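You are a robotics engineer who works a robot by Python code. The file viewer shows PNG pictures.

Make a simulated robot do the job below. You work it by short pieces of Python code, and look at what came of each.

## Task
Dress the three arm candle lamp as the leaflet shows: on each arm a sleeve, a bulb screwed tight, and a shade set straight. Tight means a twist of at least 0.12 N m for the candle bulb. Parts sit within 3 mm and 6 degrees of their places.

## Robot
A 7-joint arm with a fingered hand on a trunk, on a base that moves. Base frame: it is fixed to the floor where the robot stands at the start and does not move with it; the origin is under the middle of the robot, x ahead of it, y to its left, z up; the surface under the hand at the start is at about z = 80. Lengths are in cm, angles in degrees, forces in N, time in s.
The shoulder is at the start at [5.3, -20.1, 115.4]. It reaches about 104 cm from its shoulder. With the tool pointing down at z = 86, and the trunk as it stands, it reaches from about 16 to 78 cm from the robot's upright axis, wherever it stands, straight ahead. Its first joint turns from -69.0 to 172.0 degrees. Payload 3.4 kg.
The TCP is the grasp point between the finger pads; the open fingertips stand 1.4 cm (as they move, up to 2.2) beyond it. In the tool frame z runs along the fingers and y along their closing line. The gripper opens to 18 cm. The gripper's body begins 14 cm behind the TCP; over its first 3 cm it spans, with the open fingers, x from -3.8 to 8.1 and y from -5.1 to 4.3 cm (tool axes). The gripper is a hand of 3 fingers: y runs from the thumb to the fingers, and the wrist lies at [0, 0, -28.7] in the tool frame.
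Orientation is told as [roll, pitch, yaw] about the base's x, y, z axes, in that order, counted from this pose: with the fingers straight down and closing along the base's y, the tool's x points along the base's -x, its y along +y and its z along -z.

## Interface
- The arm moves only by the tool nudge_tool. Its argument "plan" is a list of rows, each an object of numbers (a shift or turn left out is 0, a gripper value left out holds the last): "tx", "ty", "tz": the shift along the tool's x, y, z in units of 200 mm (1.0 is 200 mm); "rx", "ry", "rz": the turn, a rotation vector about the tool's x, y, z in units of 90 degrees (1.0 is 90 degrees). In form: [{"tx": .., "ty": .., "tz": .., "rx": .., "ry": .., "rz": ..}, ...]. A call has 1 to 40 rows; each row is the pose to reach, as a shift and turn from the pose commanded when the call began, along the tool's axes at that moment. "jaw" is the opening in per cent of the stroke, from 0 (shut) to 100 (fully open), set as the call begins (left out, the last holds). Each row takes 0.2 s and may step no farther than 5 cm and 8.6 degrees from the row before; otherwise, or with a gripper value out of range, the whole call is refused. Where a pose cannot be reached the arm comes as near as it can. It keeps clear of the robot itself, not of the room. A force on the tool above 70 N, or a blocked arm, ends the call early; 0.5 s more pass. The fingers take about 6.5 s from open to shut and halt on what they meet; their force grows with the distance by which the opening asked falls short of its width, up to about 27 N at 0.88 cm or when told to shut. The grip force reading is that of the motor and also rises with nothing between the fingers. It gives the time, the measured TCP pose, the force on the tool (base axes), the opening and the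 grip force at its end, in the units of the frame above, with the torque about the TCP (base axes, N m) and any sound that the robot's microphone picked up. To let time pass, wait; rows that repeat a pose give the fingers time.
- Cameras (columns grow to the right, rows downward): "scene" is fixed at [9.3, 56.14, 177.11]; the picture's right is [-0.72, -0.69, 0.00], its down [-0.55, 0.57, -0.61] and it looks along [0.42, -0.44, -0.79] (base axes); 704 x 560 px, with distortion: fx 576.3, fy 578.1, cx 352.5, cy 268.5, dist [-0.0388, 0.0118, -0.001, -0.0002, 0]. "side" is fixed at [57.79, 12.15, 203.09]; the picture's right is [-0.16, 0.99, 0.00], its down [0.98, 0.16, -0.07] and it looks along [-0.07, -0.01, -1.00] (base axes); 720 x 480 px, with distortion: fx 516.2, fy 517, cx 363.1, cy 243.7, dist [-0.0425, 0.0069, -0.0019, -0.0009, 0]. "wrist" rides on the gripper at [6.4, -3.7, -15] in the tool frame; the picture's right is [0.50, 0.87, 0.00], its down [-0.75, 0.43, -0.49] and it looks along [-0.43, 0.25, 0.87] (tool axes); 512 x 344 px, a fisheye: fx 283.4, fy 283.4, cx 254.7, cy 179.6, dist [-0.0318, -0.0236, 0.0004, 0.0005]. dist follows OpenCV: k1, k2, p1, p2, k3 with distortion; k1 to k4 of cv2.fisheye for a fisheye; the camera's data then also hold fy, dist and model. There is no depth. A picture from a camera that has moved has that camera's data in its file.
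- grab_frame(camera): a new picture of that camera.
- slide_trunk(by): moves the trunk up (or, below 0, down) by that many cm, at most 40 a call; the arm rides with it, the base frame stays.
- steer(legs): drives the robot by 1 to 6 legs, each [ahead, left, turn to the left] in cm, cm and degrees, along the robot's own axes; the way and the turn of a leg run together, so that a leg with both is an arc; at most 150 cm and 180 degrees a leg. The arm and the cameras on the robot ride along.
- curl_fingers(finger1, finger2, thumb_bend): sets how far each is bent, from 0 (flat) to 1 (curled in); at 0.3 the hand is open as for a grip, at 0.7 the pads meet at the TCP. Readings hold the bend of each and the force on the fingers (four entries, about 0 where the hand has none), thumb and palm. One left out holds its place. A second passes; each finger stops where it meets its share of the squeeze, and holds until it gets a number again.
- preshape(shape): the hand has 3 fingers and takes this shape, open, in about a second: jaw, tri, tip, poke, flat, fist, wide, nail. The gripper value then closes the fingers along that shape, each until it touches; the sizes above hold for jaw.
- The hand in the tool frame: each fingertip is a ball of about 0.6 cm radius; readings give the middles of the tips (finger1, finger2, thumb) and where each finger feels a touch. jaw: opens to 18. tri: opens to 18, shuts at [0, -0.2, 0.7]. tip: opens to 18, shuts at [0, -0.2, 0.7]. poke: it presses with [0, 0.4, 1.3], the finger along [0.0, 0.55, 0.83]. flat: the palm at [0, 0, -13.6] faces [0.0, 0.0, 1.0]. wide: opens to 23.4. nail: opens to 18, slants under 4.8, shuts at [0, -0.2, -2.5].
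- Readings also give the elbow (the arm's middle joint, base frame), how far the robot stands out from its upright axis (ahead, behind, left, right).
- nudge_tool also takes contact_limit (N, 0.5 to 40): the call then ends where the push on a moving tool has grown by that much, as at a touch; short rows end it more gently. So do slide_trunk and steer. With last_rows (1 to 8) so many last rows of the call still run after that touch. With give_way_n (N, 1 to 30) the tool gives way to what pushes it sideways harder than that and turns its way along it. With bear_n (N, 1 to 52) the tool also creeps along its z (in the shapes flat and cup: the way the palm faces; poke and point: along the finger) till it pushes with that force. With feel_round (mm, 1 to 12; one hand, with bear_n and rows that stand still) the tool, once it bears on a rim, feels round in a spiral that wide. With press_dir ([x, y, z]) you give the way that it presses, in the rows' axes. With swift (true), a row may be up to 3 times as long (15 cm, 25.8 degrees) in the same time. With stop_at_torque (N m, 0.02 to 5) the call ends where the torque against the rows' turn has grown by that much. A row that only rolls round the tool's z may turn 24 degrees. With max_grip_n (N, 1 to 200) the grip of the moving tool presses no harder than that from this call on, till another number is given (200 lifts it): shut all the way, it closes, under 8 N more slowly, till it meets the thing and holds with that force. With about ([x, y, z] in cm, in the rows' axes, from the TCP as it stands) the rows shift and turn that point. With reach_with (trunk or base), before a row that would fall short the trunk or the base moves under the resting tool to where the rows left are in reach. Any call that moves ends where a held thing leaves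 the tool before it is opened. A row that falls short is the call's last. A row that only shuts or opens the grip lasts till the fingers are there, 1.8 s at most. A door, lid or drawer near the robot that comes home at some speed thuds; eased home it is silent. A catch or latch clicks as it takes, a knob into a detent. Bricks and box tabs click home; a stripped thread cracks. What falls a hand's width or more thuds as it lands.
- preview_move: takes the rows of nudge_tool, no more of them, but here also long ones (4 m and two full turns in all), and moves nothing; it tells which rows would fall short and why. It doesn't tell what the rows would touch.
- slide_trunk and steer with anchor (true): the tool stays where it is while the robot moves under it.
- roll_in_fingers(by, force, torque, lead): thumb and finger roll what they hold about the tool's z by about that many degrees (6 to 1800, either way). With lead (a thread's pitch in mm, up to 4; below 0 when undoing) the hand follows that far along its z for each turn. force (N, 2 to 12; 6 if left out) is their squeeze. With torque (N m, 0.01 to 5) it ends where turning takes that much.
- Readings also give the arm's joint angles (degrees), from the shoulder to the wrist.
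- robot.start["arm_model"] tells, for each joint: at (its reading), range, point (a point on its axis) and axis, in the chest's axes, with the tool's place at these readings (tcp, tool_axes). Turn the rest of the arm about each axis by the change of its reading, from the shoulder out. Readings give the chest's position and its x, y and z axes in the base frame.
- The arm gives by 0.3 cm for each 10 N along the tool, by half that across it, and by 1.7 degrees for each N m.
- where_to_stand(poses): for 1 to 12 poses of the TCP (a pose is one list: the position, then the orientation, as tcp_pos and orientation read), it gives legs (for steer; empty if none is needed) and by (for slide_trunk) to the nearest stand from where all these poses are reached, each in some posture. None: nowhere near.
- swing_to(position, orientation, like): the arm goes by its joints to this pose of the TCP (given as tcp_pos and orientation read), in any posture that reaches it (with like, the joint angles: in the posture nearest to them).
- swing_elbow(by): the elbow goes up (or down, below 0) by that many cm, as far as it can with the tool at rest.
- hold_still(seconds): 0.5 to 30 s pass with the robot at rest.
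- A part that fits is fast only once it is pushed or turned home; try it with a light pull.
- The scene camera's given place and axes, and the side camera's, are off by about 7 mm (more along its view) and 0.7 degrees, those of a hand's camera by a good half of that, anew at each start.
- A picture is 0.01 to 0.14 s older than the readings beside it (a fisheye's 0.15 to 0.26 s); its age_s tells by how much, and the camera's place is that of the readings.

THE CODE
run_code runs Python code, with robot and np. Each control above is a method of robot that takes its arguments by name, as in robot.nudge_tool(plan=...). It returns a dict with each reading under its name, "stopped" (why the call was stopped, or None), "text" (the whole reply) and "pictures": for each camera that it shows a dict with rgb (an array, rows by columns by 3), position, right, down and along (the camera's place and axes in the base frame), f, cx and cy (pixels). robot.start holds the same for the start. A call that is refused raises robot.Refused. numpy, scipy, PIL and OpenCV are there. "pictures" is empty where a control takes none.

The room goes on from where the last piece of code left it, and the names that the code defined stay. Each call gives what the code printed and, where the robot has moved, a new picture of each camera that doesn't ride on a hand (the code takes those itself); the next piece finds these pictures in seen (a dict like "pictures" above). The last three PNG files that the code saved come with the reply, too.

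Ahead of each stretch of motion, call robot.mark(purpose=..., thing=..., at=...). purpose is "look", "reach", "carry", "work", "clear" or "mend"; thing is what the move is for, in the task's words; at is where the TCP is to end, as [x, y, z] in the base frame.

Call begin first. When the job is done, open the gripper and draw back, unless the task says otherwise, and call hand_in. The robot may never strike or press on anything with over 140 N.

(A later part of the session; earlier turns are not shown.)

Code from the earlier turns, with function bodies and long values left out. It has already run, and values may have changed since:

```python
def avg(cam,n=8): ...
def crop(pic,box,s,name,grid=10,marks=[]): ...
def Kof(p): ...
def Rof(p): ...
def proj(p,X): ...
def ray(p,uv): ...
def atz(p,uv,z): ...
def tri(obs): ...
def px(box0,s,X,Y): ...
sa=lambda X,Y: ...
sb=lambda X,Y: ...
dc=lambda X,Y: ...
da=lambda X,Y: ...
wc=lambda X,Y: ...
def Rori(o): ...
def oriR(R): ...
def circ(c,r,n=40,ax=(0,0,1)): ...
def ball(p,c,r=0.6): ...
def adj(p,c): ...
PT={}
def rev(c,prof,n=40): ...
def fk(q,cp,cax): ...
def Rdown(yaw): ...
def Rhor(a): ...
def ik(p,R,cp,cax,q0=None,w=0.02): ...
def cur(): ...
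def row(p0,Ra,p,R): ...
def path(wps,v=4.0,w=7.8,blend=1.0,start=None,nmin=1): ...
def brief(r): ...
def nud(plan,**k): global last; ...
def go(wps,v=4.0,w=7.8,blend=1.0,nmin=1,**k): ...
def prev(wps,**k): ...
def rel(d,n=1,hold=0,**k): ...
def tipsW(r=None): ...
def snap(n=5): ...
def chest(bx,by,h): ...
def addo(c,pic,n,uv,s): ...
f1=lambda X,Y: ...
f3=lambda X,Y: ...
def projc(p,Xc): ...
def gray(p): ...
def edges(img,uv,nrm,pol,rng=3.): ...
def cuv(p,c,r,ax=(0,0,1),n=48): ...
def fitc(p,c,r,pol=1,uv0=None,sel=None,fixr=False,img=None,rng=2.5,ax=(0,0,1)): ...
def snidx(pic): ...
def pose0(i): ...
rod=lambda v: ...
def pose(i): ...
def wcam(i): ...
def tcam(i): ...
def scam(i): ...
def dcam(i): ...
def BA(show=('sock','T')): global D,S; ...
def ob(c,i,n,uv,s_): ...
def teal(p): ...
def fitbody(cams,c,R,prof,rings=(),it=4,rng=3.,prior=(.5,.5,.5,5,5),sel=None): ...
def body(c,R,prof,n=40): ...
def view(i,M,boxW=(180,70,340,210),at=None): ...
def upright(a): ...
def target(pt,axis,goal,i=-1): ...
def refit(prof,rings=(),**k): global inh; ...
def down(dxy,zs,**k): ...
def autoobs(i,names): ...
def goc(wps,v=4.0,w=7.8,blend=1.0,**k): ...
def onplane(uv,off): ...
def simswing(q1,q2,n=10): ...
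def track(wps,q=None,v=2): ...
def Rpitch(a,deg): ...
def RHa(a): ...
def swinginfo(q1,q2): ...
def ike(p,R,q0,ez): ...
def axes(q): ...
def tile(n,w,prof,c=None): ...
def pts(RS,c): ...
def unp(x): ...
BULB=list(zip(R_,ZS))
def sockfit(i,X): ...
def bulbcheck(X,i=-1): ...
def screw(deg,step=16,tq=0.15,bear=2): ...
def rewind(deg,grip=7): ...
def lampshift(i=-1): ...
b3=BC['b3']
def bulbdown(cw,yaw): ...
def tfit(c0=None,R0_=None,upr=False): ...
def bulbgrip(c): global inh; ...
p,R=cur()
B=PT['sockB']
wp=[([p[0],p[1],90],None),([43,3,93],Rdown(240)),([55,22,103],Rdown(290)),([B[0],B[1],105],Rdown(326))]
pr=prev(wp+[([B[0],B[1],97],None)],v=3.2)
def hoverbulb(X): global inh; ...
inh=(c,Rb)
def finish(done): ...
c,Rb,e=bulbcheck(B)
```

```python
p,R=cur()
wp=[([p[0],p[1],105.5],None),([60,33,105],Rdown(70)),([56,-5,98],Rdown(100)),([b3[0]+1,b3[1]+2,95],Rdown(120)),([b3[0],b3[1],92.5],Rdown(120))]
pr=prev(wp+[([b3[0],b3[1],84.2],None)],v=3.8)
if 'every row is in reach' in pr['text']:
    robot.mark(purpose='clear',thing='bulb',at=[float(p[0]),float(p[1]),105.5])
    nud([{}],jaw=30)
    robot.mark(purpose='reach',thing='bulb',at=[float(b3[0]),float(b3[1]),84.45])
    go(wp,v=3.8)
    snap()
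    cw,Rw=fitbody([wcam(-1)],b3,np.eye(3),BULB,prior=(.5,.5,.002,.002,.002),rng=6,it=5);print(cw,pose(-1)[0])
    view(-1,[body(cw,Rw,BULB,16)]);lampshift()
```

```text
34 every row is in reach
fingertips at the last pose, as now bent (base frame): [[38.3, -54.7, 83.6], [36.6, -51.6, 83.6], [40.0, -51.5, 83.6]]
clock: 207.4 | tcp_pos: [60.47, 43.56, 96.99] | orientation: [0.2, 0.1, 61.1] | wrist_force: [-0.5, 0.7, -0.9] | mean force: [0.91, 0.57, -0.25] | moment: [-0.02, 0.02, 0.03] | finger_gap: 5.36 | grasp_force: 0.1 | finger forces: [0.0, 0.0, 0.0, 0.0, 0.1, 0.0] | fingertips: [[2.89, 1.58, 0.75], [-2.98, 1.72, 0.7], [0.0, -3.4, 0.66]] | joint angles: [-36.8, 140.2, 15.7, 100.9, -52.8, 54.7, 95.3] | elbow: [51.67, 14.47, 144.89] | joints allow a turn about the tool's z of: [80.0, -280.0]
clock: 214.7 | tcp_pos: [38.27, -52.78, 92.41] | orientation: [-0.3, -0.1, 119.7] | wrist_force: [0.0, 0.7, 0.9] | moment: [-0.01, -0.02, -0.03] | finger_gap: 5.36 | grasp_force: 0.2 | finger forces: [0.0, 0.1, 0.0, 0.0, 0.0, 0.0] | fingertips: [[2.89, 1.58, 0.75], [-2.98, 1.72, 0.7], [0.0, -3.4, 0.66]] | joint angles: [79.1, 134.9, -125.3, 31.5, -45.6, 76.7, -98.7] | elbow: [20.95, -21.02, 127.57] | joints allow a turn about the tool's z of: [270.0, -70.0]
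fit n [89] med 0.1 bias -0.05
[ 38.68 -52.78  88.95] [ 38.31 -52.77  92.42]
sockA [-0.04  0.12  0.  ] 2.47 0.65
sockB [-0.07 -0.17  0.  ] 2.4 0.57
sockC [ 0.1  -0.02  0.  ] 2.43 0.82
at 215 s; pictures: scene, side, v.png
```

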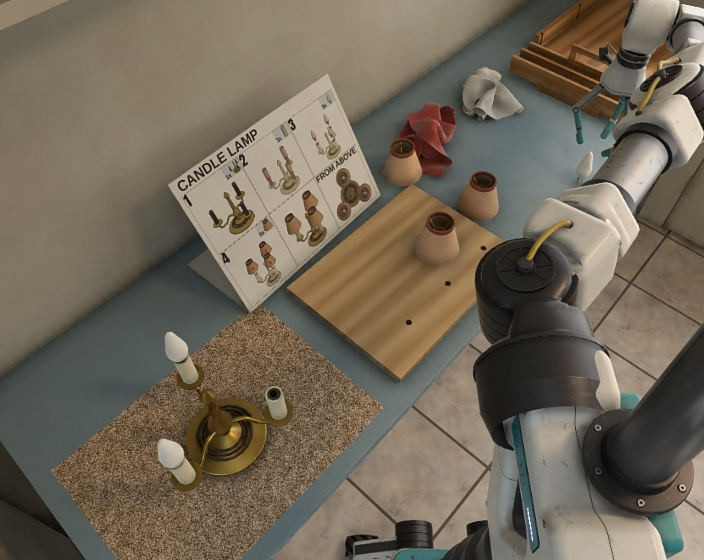

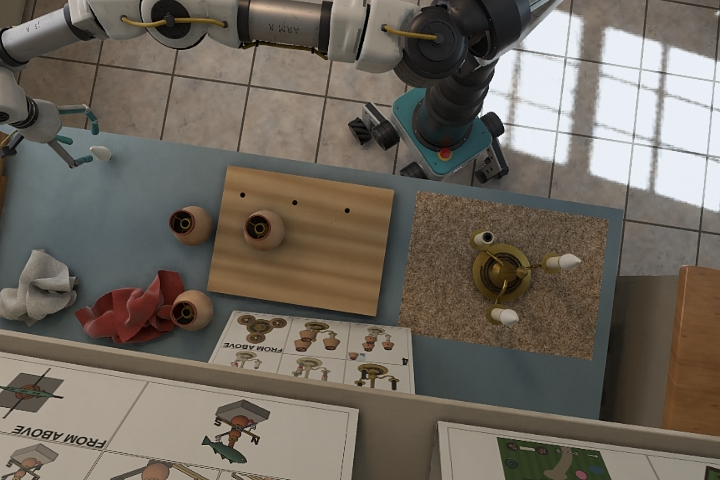

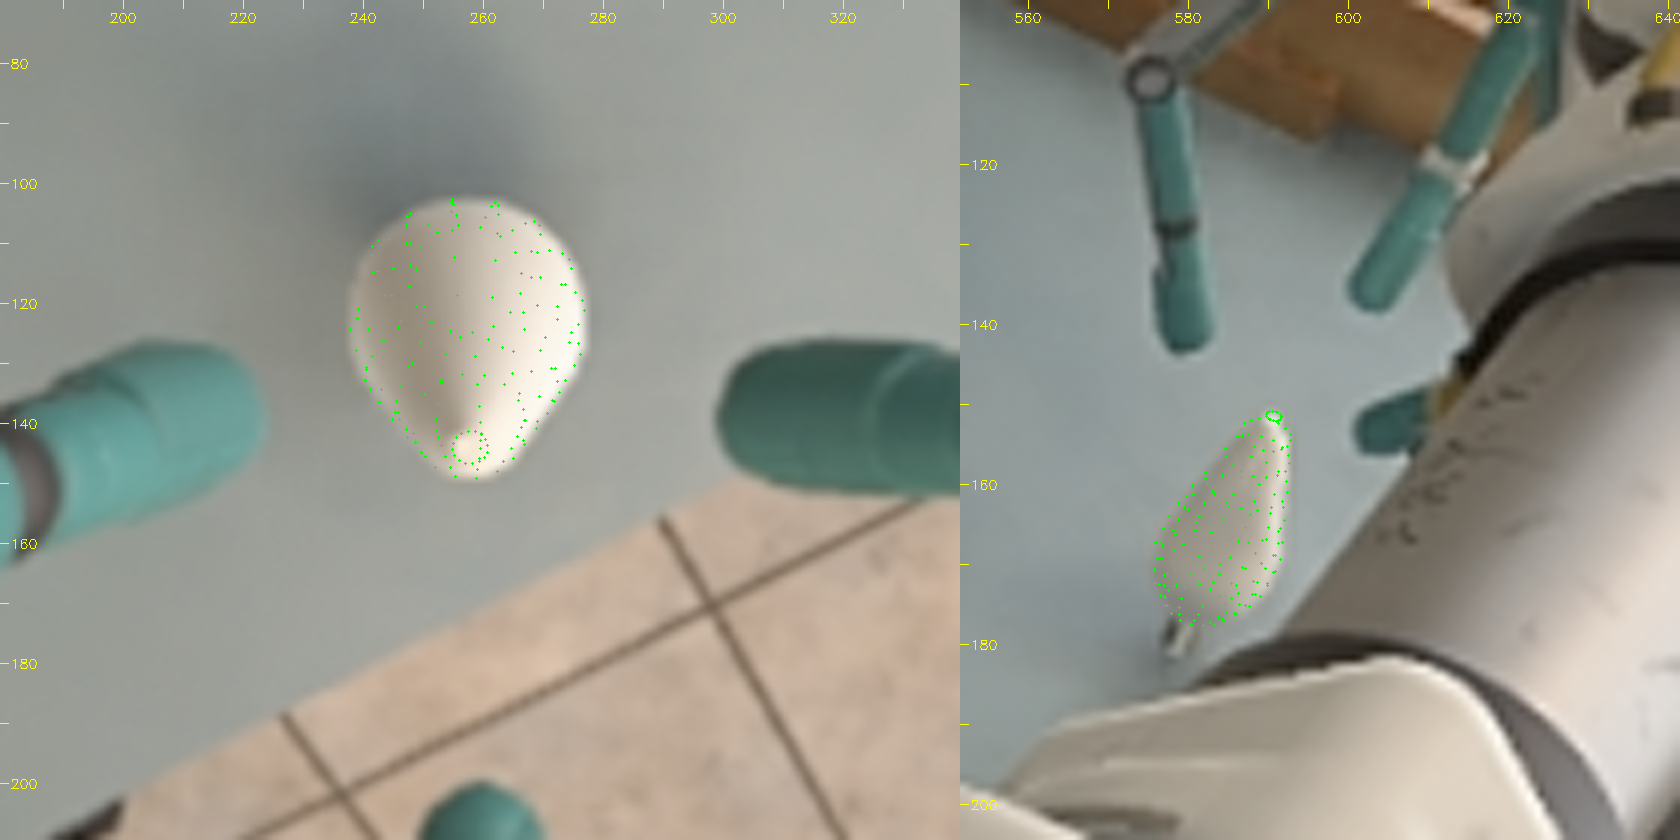

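```python
c,Rb=bulbdown(cw,120)
def bulbgrip(c,Rb):
    global inh
    if np.hypot(c[0],c[1]-.03)>0.14 or abs(c[2]+4.35)>0.3:
        nud([dict(tx=float(c[0]/20),ty=float((c[1]-.03)/20),tz=float(np.clip(c[2]+4.35,-.3,.3)/20))],jaw=24);snap();c,Rb=tfit(upr=True)
    if np.hypot(c[0],c[1]-.03)<0.16:
        nud([{}],jaw=0,max_grip_n=7);snap();c,Rb=tfit();inh=(c,Rb)
    p,R=pose(-1);view(-1,[body(p+R@c,R@Rb,BULB,16)],boxW=(180,100,340,240))
if np.hypot(c[0],c[1])<0.45: bulbgrip(c,Rb)
```

```text
clock: 216.7 | tcp_pos: [38.83, -52.87, 84.46] | orientation: [0.1, 0.0, 120.2] | wrist_force: [0.3, -0.7, -0.9] | moment: [-0.01, 0.01, -0.01] | finger_gap: 4.71 | grasp_force: 0.1 | finger forces: [0.0, 0.0, 0.0, 0.1, 0.0, 0.1] | fingertips: [[2.55, 1.34, 0.66], [-2.62, 1.57, 0.75], [-0.05, -3.06, 0.71]] | joint angles: [93.3, 132.4, -127.2, 24.1, -56.2, 74.9, -99.9] | elbow: [22.56, -20.71, 121.23] | joints allow a turn about the tool's z of: [270.0, -70.0]
fit n [125] med 0.2 bias -0.0
tip in tool [-0.16 -0.11 -4.37]
clock: 217.5 | tcp_pos: [38.84, -52.59, 84.31] | orientation: [0.1, 0.0, 120.2] | wrist_force: [0.1, -0.2, 0.5] | moment: [-0.02, -0.02, 0.02] | finger_gap: 4.29 | grasp_force: 0.0 | finger forces: [0.0, 0.0, 0.0, 0.0, 0.1, 0.0] | fingertips: [[2.35, 1.38, 0.74], [-2.41, 1.44, 0.71], [-0.03, -2.78, 0.63]] | joint angles: [92.4, 133.2, -126.7, 26.3, -56.3, 74.2, -98.8] | elbow: [22.02, -21.26, 121.41] | joints allow a turn about the tool's z of: [270.0, -70.0]
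fit n [124] med 0.2 bias 0.0
tip [ 0.01 -0.03 -4.52] belly [ 0.01 -0.03  0.68] foot [ 0.01 -0.03  4.28]
clock: 219.6 | tcp_pos: [38.83, -52.24, 84.42] | orientation: [0.2, 0.1, 120.2] | wrist_force: [0.0, 0.0, 0.4] | mean force: [-0.12, -0.01, 0.26] | moment: [0.02, 0.01, -0.03] | finger_gap: 2.94 | grasp_force: 7.0 | finger forces: [6.3, 6.6, 0.0, 0.0, 7.2, 0.0] | fingertips: [[1.83, 1.23, 0.67], [-1.78, 1.05, 0.79], [0.01, -1.87, 0.67]] | touch: [[1.54, 0.9, 0.77], [-1.37, 0.88, 0.66], [0.13, -1.64, 0.71]] | joint angles: [91.3, 133.9, -126.1, 28.5, -56.4, 73.5, -97.8] | elbow: [21.81, -21.01, 122.12] | joints allow a turn about the tool's z of: [270.0, -70.0]
fit n [100] med 0.27 bias 0.11
tip [ 0.13  0.34 -4.39] belly [0.12 0.15 0.81] foot [0.12 0.02 4.41]
at 220 s; pictures: scene, side, v.png
```

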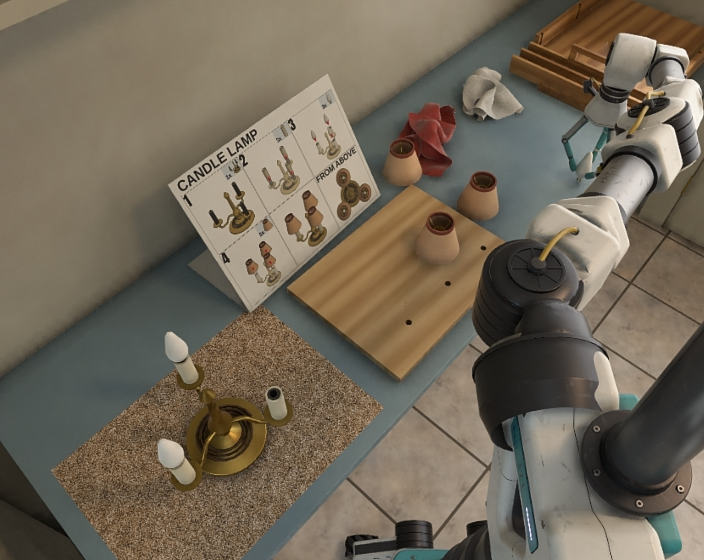

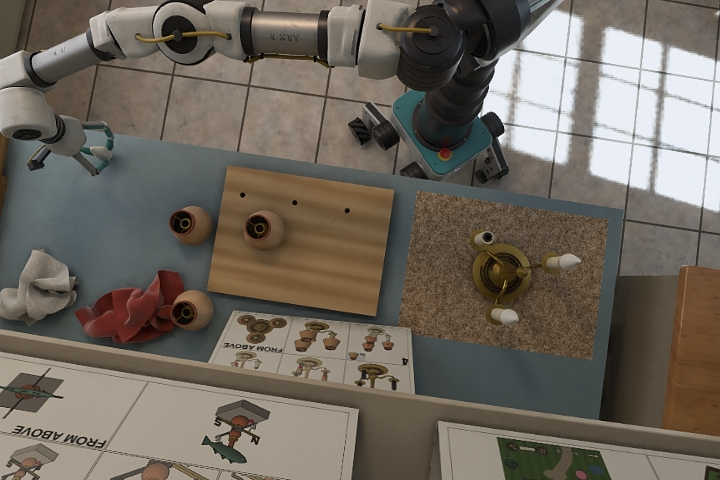

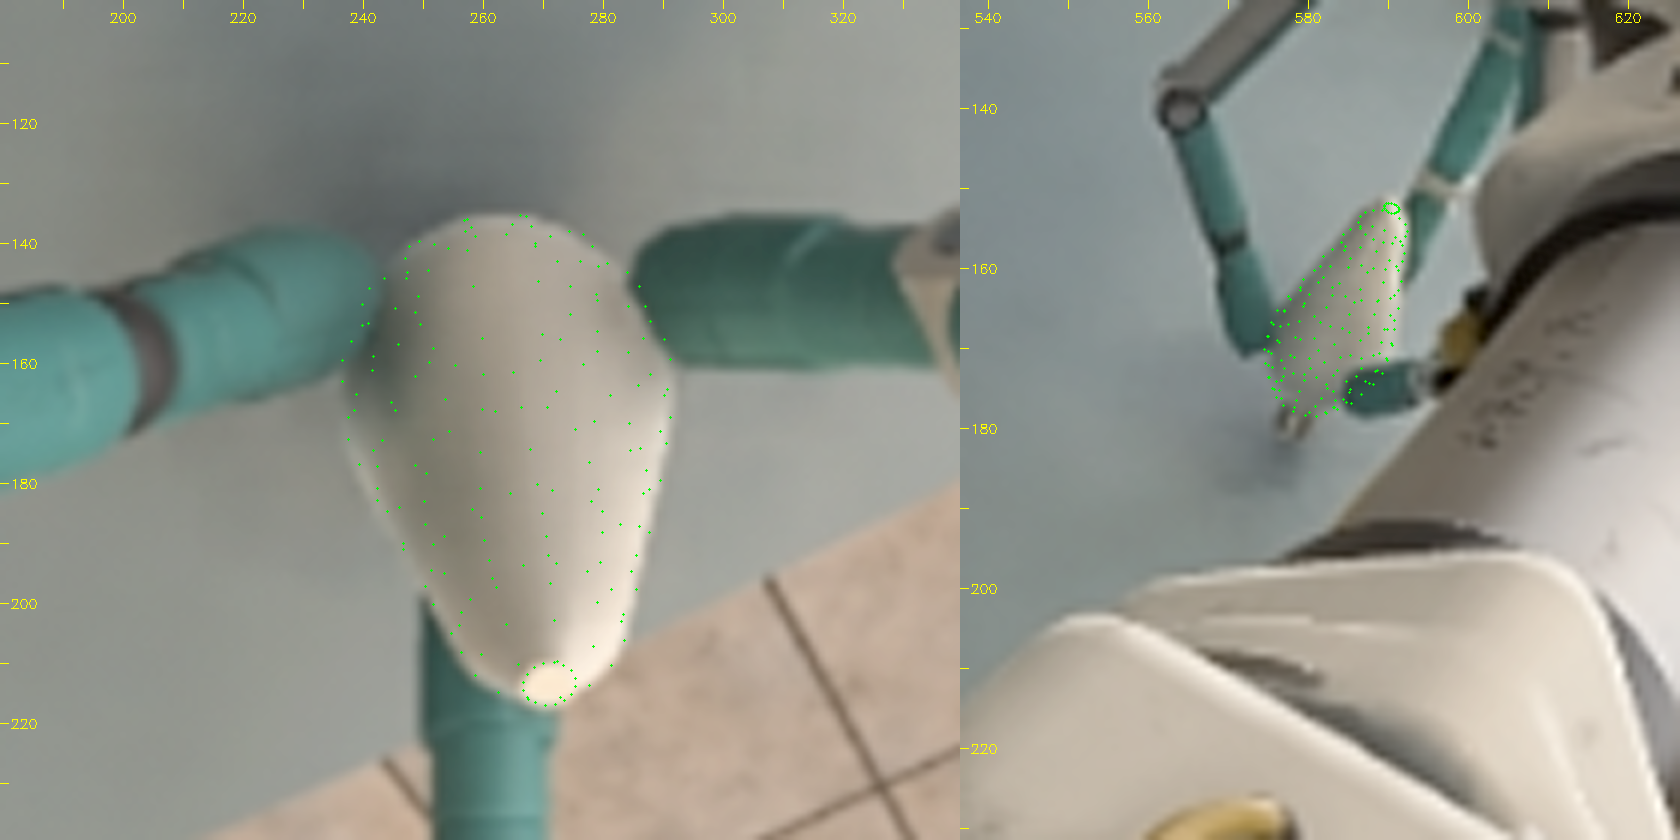

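```python
p,R=cur();A=PT['sockA']+[-0.05,0.08,0]
wp=[([p[0],p[1]+1,91],None),([44,-38,98],Rdown(160)),([53,0,102],Rdown(255)),([A[0],A[1],105],Rdown(340))]
pr=prev(wp+[([A[0],A[1],97],None)],v=3.6,w=8)
if 'every row is in reach' in pr['text']:
    robot.mark(purpose='carry',thing='bulb',at=[float(A[0]),float(A[1]),98.3])
    go(wp,v=3.6,w=8)
    c,Rb,e=hoverbulb(A)
```

```text
34 would fall short: row 26, 27, 28, 29, 30, 31, 32, 33, 34 (row 26: joint 2, 7 at its end (1 is at the shoulder); short by 0.4 cm and 20.0 degrees; another posture of the arm reaches the last pose; with reach_with the robot looks for a place from which the rows are in reach)
fingertips at the last pose, as now bent (base frame): [[43.4, 39.0, 96.4], [46.9, 37.6, 96.4], [44.2, 35.4, 96.4]]
at 220 s; pictures: scene, side
```

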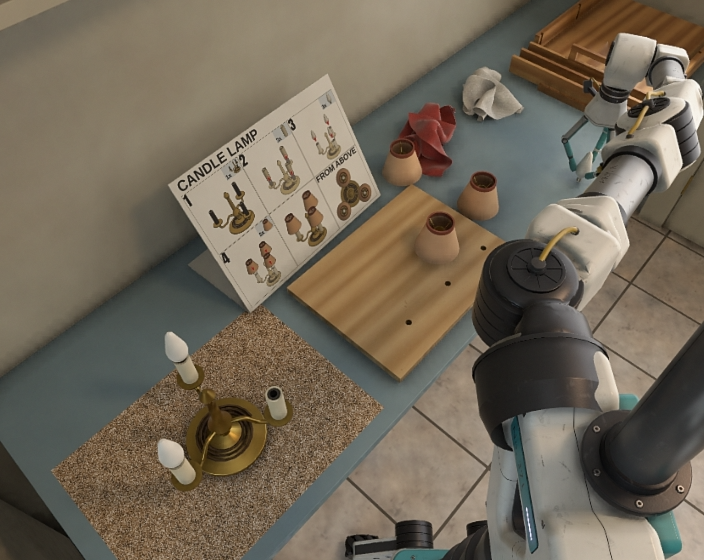

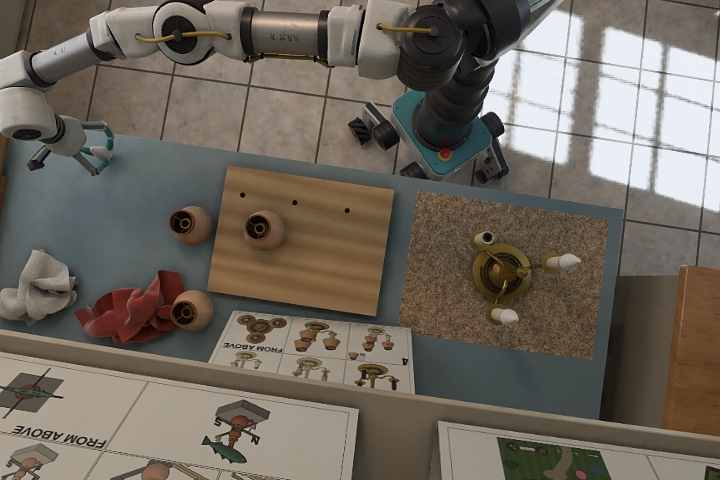

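```python
ok=False
for y1,y2 in [(225,325),(215,310),(205,295),(195,275)]:
    wp=[([p[0],p[1]+1,91],None),([44,-38,98],Rdown(145)),([54,0,101],Rdown(y1)),([A[0],A[1],104.5],Rdown(y2))]
    pr=prev(wp+[([A[0],A[1],97],None)],v=3.6,w=8)
    if 'every row is in reach' in pr['text']: ok=True;break
if ok:
    robot.mark(purpose='carry',thing='bulb',at=[float(A[0]),float(A[1]),98.3])
    go(wp,v=3.6,w=8)
    c,Rb,e=hoverbulb(A)
```

```text
34 would fall short: row 28, 29, 30, 31, 32, 33, 34 (row 28: joint 7 at its end (1 is at the shoulder); short by 0.6 cm and 65.0 degrees; another posture of the arm reaches the last pose; with reach_with the robot looks for a place from which the rows are in reach)
fingertips at the last pose, as now bent (base frame): [[43.9, 39.3, 96.4], [46.9, 37.1, 96.4], [43.7, 35.7, 96.4]]
34 would fall short: row 30, 31, 32, 33, 34 (row 30: joint 3, 7 at its end (1 is at the shoulder); short by 0.6 cm and 66.0 degrees; another posture of the arm reaches the last pose; with reach_with the robot looks for a place from which the rows are in reach)
fingertips at the last pose, as now bent (base frame): [[44.5, 39.5, 96.4], [46.8, 36.6, 96.4], [43.3, 36.0, 96.4]]
33 every row is in reach
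fingertips at the last pose, as now bent (base frame): [[45.1, 39.5, 96.4], [46.6, 36.1, 96.4], [43.1, 36.4, 96.4]]
clock: 228.0 | tcp_pos: [44.84, 37.28, 104.48] | orientation: [0.2, 0.0, -65.0] | wrist_force: [-0.2, -0.3, 0.3] | moment: [0.01, -0.02, -0.03] | finger_gap: 2.97 | grasp_force: 7.1 | finger forces: [7.0, 6.3, 0.0, 0.0, 7.0, 0.0] | fingertips: [[1.87, 1.09, 0.66], [-1.8, 1.06, 0.7], [-0.01, -2.04, 0.76]] | touch: [[1.62, 0.87, 0.73], [-1.38, 0.77, 0.67], [0.06, -1.53, 0.67]] | joint angles: [91.7, 66.2, -71.8, 127.1, -79.8, 104.2, -100.0] | elbow: [56.28, 5.37, 124.33] | joints allow a turn about the tool's z of: [270.0, -70.0]
fit n [105] med 0.2 bias -0.0
tip [ 0.18  0.09 -4.62] belly [0.15 0.03 0.58] foot [ 0.13 -0.    4.18]
sleeve ring [-0.01 -0.15  0.  ] 1.02 0.12 hole [-0.01 -0.1   0.  ] 0.56 0.1
clock: 229.6 | tcp_pos: [44.52, 36.9, 99.41] | orientation: [-0.5, -0.1, -65.0] | wrist_force: [0.0, 0.6, 0.1] | moment: [-0.02, -0.01, 0.02] | finger_gap: 2.98 | grasp_force: 7.1 | finger forces: [7.0, 5.8, 0.0, 0.1, 7.1, 0.0] | fingertips: [[1.87, 1.09, 0.66], [-1.75, 0.96, 0.7], [-0.01, -2.04, 0.76]] | touch: [[1.62, 0.81, 0.72], [-1.46, 0.78, 0.73], [0.13, -1.55, 0.69]] | joint angles: [86.0, 67.7, -74.2, 128.9, -85.6, 99.6, -101.0] | elbow: [56.1, 4.23, 122.23] | joints allow a turn about the tool's z of: [270.0, -70.0]
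fit n [105] med 0.19 bias -0.0
fit n [53] med 0.1 bias -0.01
tip [ 0.18  0.08 -4.62] foot [ 0.14 -0.01  4.18] | foot-socket (wrist) [-0.02 -0.26  0.54] (readings) [-0.19 -0.28  0.54]
at 230 s; pictures: scene, side, v.png
```

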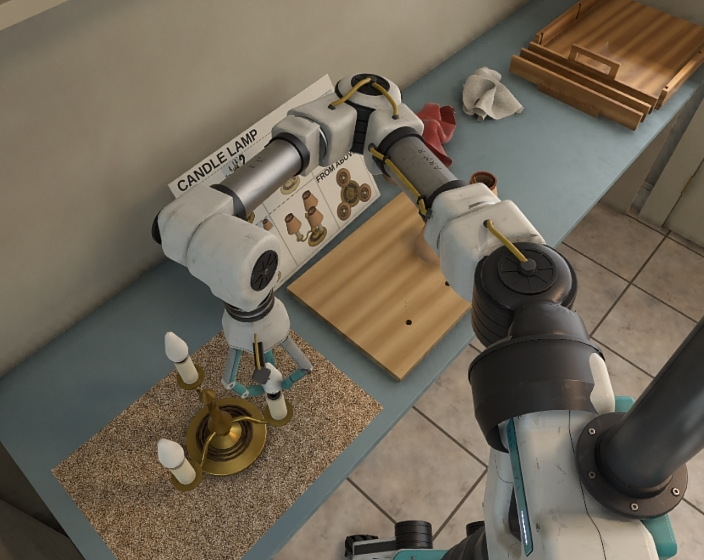

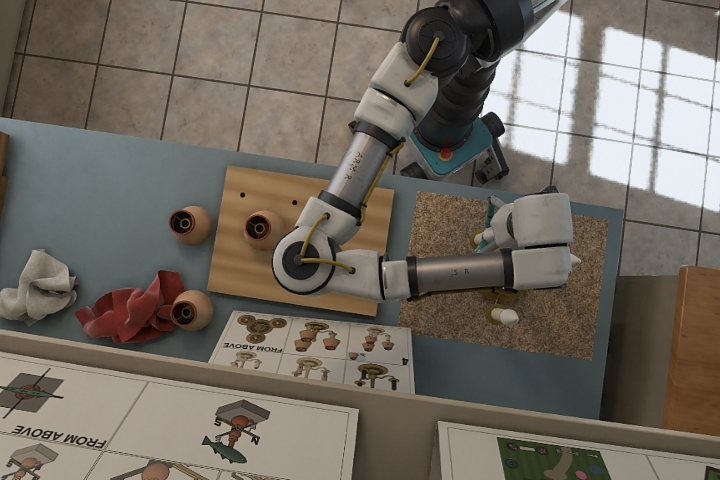

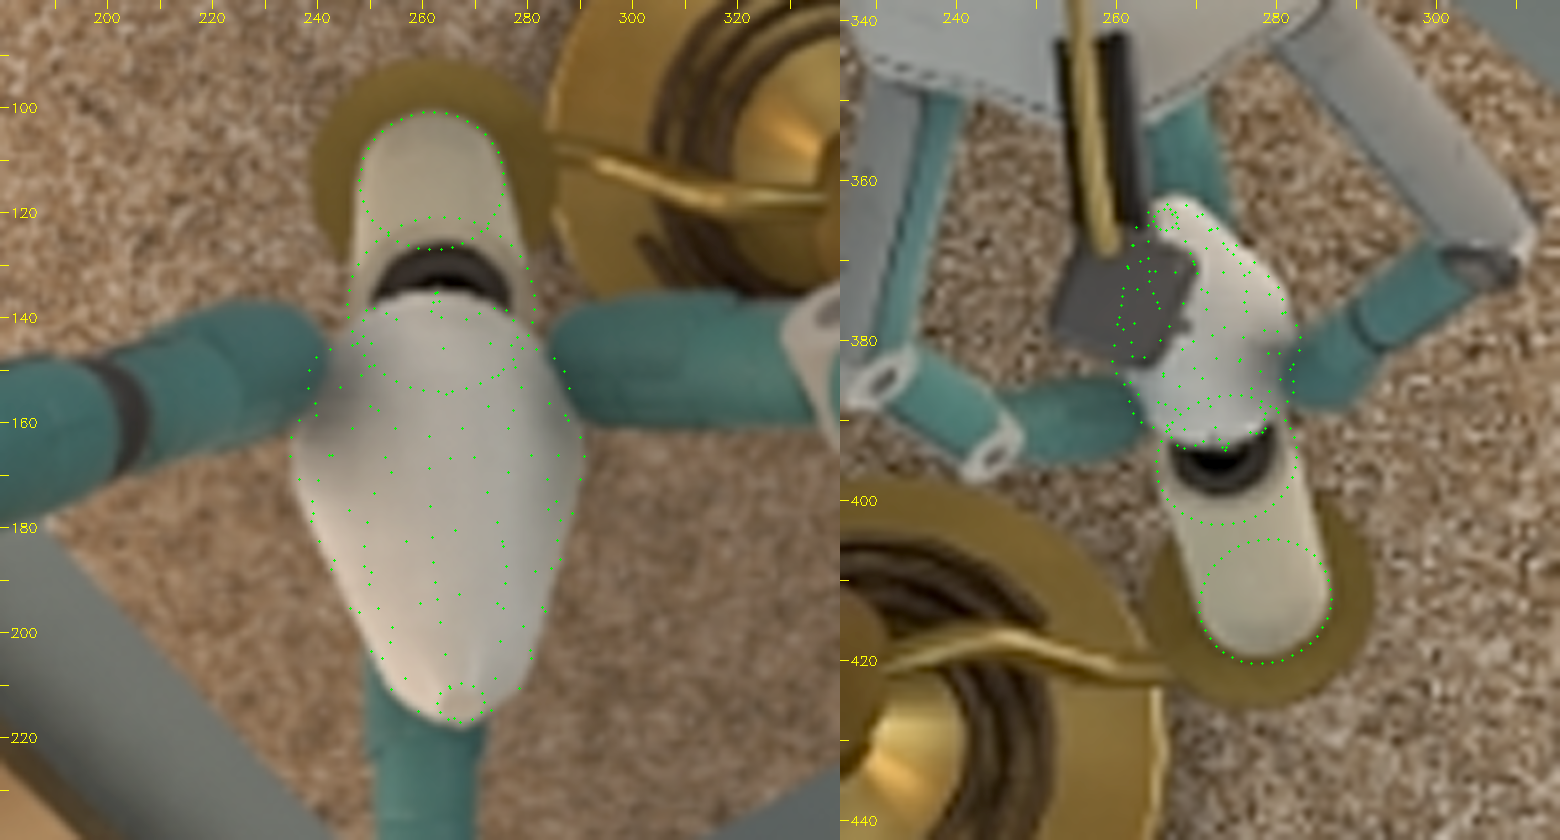

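```python
inh=(c,Rb)
rel([0.08,0.2,-0.2])
snap();c,Rb,e=bulbcheck(A);e2=e[:2]-[0.05,-0.035]
if np.linalg.norm(e2)<0.15:
    down(-0.7*e2,list(np.arange(0.15,1.6,0.15)),contact_limit=2.0)
    snap();c,Rb,e=bulbcheck(A);inh=(c,Rb)
```

```text
clock: 230.1 | tcp_pos: [44.71, 37.09, 99.34] | orientation: [-0.3, -0.1, -65.0] | wrist_force: [0.3, -1.1, 0.0] | moment: [0.0, -0.04, 0.02] | finger_gap: 3.12 | grasp_force: 4.7 | finger forces: [4.7, 4.5, 0.0, 0.1, 4.9, 0.0] | fingertips: [[2.03, 1.05, 0.61], [-1.75, 0.96, 0.7], [0.02, -2.08, 0.69]] | touch: [[1.64, 0.76, 0.6], [-1.32, 0.74, 0.67], [0.04, -1.64, 0.74]] | joint angles: [85.8, 67.5, -74.3, 128.6, -85.9, 99.4, -101.0] | elbow: [56.19, 4.19, 122.38] | joints allow a turn about the tool's z of: [270.0, -70.0]
fit n [107] med 0.11 bias -0.0
fit n [53] med 0.09 bias -0.01
tip [ 0.23  0.02 -4.62] foot [ 0.14 -0.02  4.18] | foot-socket (wrist) [-0.03 -0.21  0.43] (readings) [-0.02 -0.04  0.43]
at 230 s; pictures: scene, side, v.png
```

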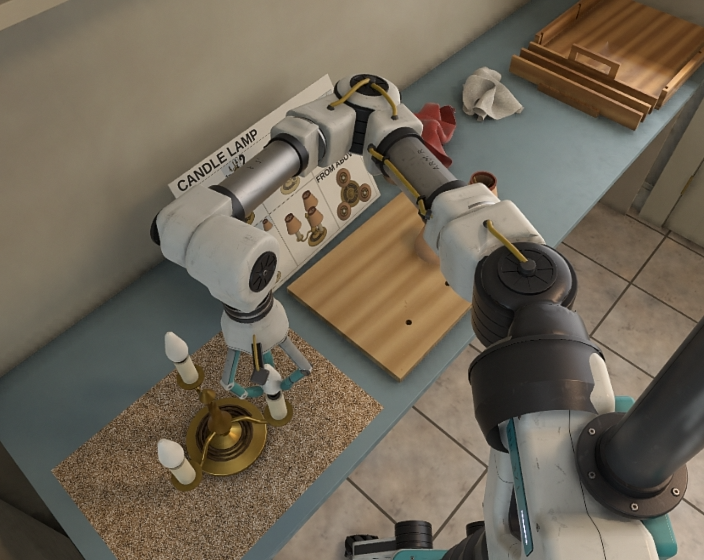

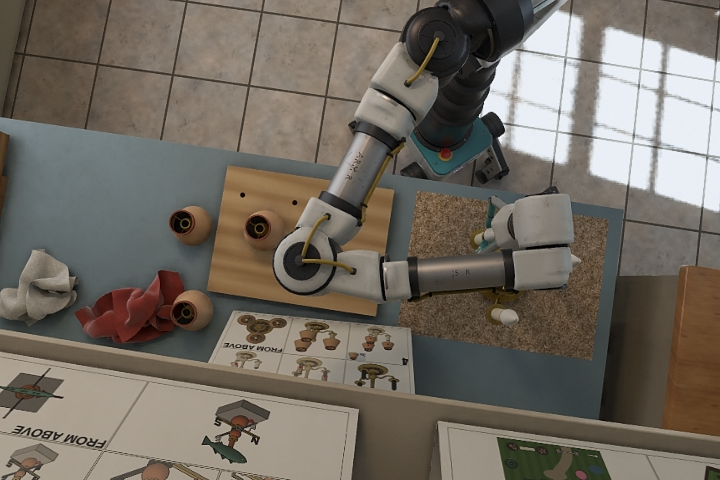

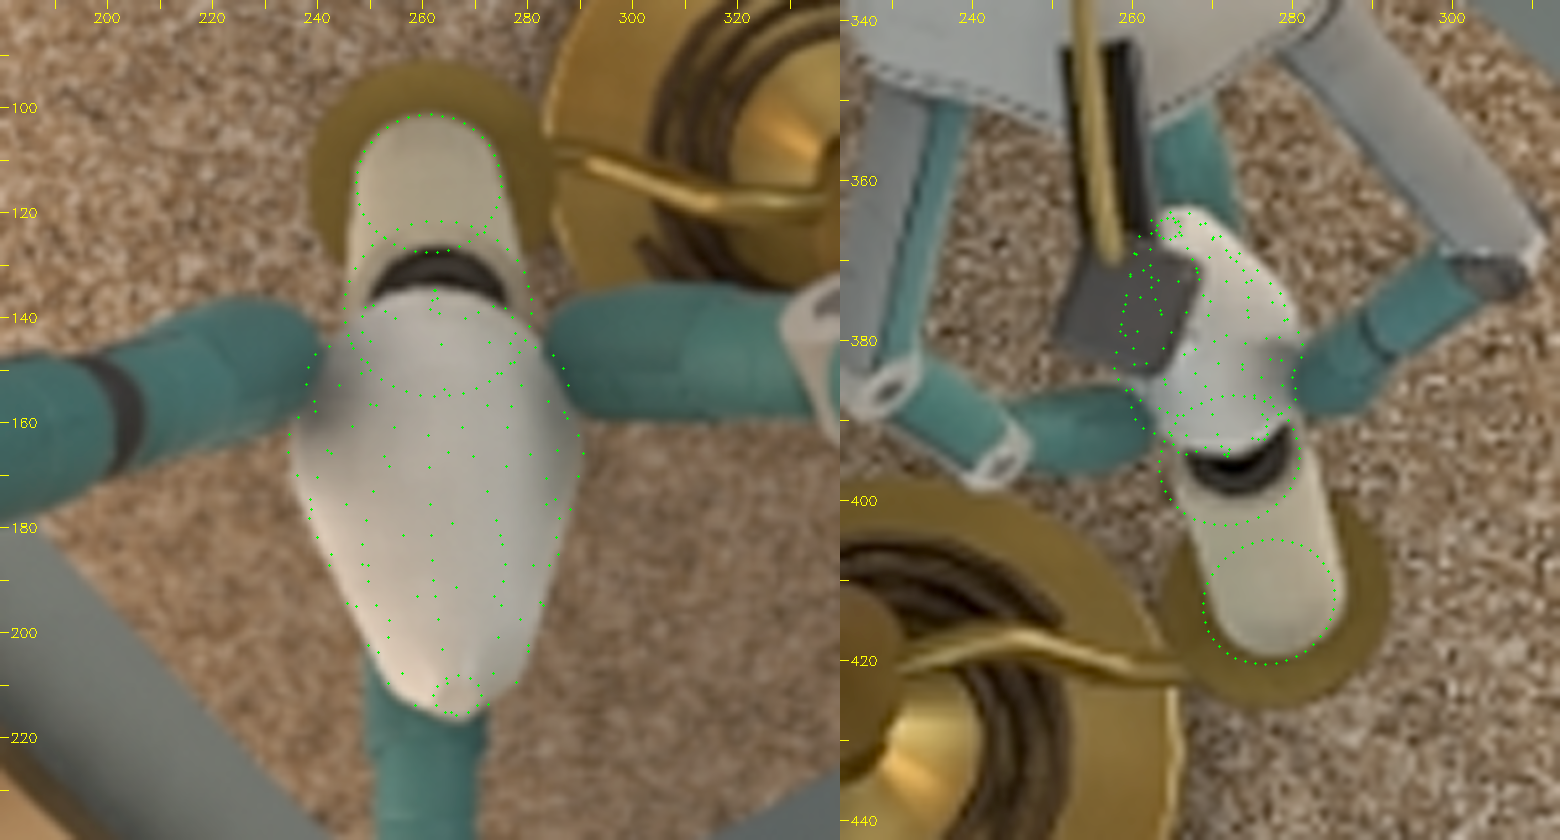

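```python
last=robot.hold_still(seconds=0.5);brief(last)
snap();c,Rb,e=bulbcheck(A);e2=e[:2]-[0.05,-0.035]
if np.linalg.norm(e2)<0.17:
    down(-0.8*e2,list(np.arange(0.1,1.6,0.15)),contact_limit=2.0)
    snap();c,Rb,e=bulbcheck(A);inh=(c,Rb)
```

```text
clock: 230.6 | tcp_pos: [44.74, 37.08, 99.31] | orientation: [-0.3, -0.1, -65.0] | wrist_force: [-0.4, 0.4, 0.2] | mean force: [-0.29, 0.25, -0.35] | moment: [0.01, -0.01, -0.01] | finger_gap: 3.13 | grasp_force: 4.9 | finger forces: [4.7, 4.5, 0.0, 0.0, 5.0, 0.0] | fingertips: [[2.03, 1.05, 0.61], [-1.75, 0.96, 0.7], [0.02, -2.08, 0.69]] | touch: [[1.58, 0.79, 0.55], [-1.4, 0.82, 0.76], [0.14, -1.65, 0.71]] | joint angles: [85.8, 67.5, -74.3, 128.6, -85.9, 99.4, -101.1] | elbow: [56.19, 4.19, 122.38]
fit n [105] med 0.11 bias -0.01
fit n [53] med 0.1 bias -0.0
tip [ 0.21  0.04 -4.62] foot [ 0.17 -0.04  4.18] | foot-socket (wrist) [ 0.02 -0.05  0.41] (readings) [-0.02 -0.04  0.41]
clock: 233.0 | tcp_pos: [44.71, 37.12, 98.15] | orientation: [-0.3, -0.1, -65.0] | wrist_force: [0.7, -0.1, 1.2] | moment: [0.0, 0.02, -0.01] | finger_gap: 3.17 | grasp_force: 6.1 | finger forces: [5.5, 5.6, 0.0, 0.0, 5.6, 0.1] | fingertips: [[1.93, 1.12, 0.57], [-1.77, 0.93, 0.65], [0.02, -2.08, 0.69]] | touch: [[1.59, 0.96, 0.56], [-1.37, 0.83, 0.69], [0.08, -1.53, 0.77]] | joint angles: [84.5, 67.6, -74.9, 128.8, -87.3, 98.3, -101.2] | elbow: [55.85, 4.39, 122.13] | joints allow a turn about the tool's z of: [270.0, -70.0] | stopped in row 10: the force on the tool changed by as much as was asked; the commanded pose now lies on the row's line, as far along as the tool got
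fit n [105] med 0.19 bias -0.01
fit n [50] med 0.1 bias -0.04
tip [ 0.13 -0.   -4.62] foot [ 0.14 -0.01  4.18] | foot-socket (wrist) [ 0.04  0.02 -0.72] (readings) [-0.03 -0.02 -0.72]
at 233 s; pictures: scene, side, v.png
```

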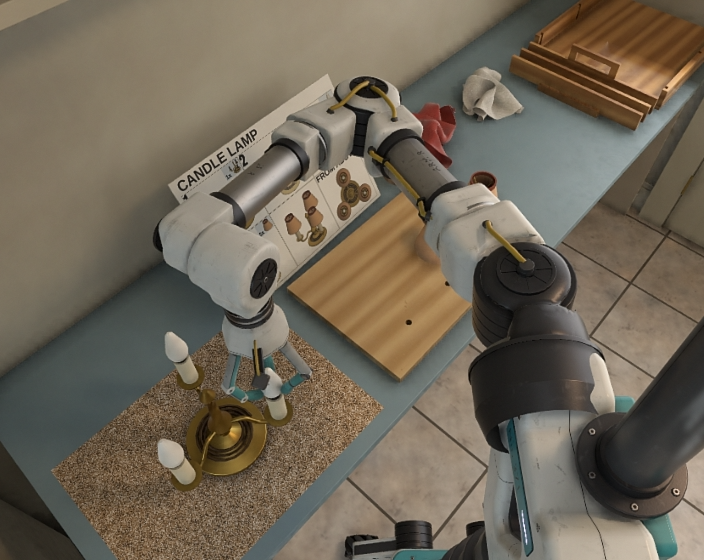

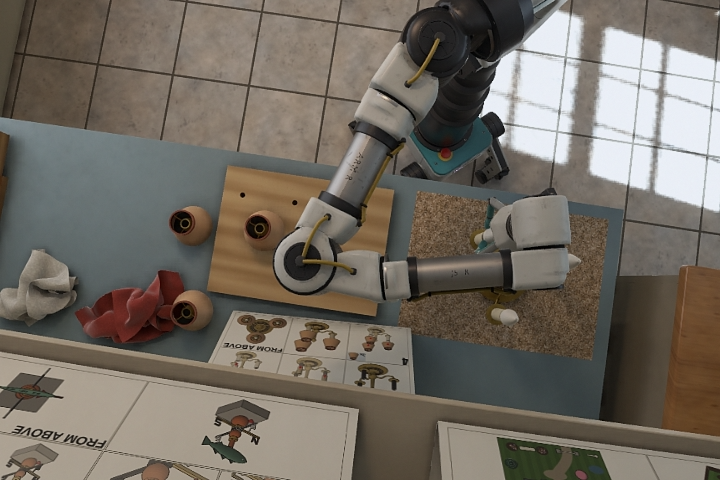

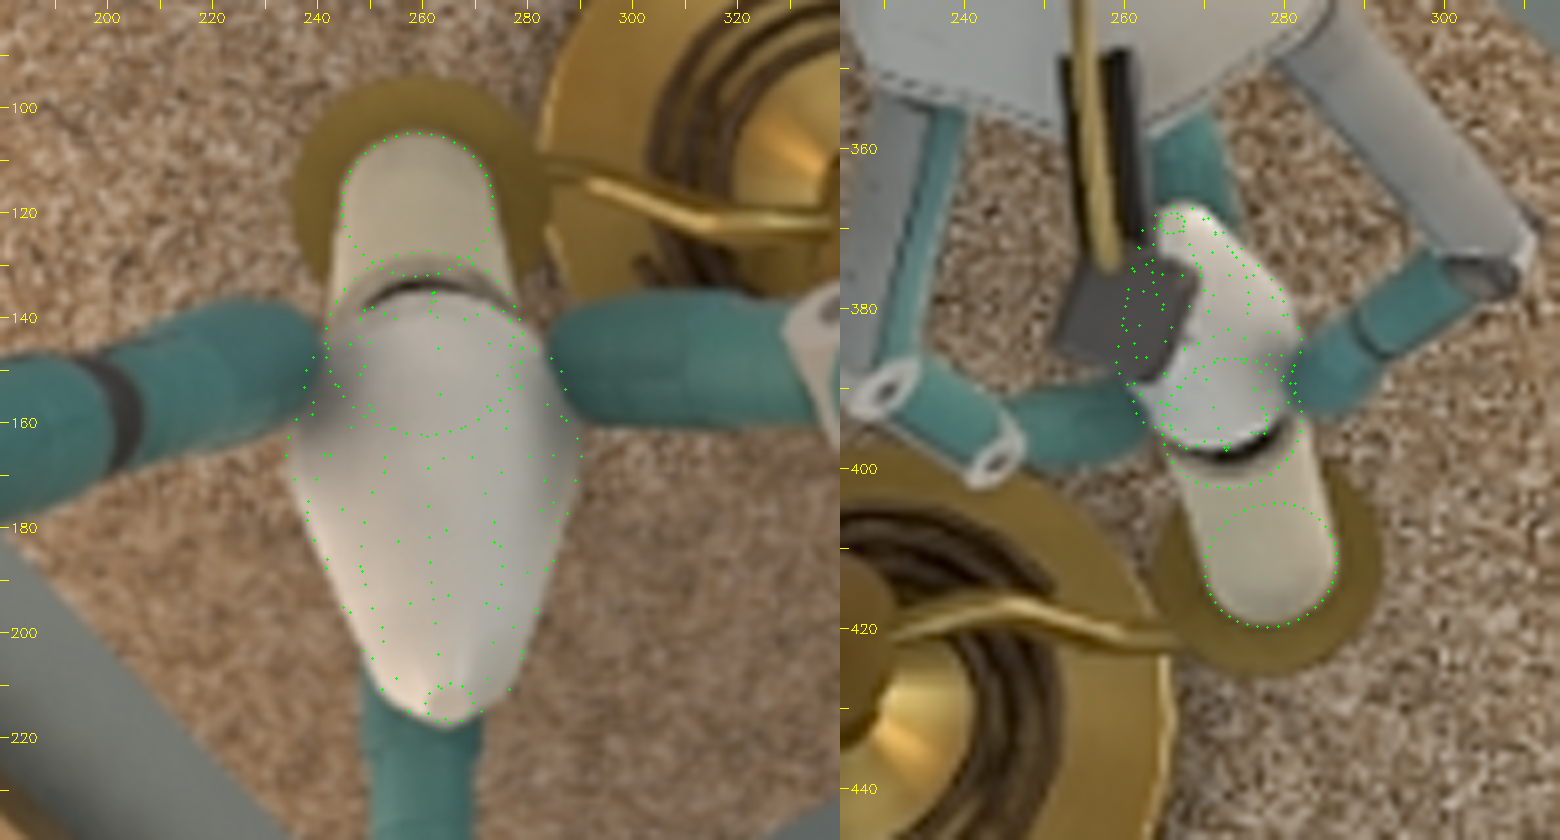

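```python
robot.mark(purpose='work',thing='bulb',at=[float(A[0]),float(A[1]),97.2])
r=screw(255,step=18)
snap();c,Rb,e=bulbcheck(A)
if r['stopped'] is None and e[2]<-0.8 and np.hypot(*r['wrist_force'][:2])<4:
    r=finish(255)
    snap();c,Rb,e=bulbcheck(A)
lampshift()
```

```text
clock: 236.6 | tcp_pos: [44.76, 37.14, 98.06] | orientation: [0.1, 0.0, 39.8] | wrist_force: [1.9, 1.9, -0.2] | moment: [-0.03, 0.0, 0.03] | finger_gap: 3.07 | grasp_force: 6.9 | finger forces: [6.7, 6.5, 0.0, 0.0, 6.9, 0.0] | fingertips: [[1.89, 1.09, 0.71], [-1.85, 1.13, 0.71], [0.0, -1.97, 0.72]] | touch: [[1.42, 0.92, 0.8], [-1.45, 0.77, 0.74], [0.08, -1.58, 0.71]] | joint angles: [79.1, 67.2, -68.8, 129.0, -88.6, 100.2, 153.9] | elbow: [55.78, 4.39, 120.6] | joints allow a turn about the tool's z of: [20.0, -320.0]
fit n [107] med 0.2 bias 0.0
fit n [49] med 0.1 bias 0.0
tip [ 0.13  0.04 -4.64] foot [0.11 0.06 4.16] | foot-socket (wrist) [ 0.02  0.05 -0.79] (readings) [ 0.04 -0.06 -0.79]
sockA [0.13 0.19 0.  ] 2.61 0.66
sockB [-0.08 -0.17  0.  ] 2.41 0.61
sockC [ 0.17 -0.02  0.  ] 2.47 0.71
at 237 s; pictures: scene, side, v.png
```

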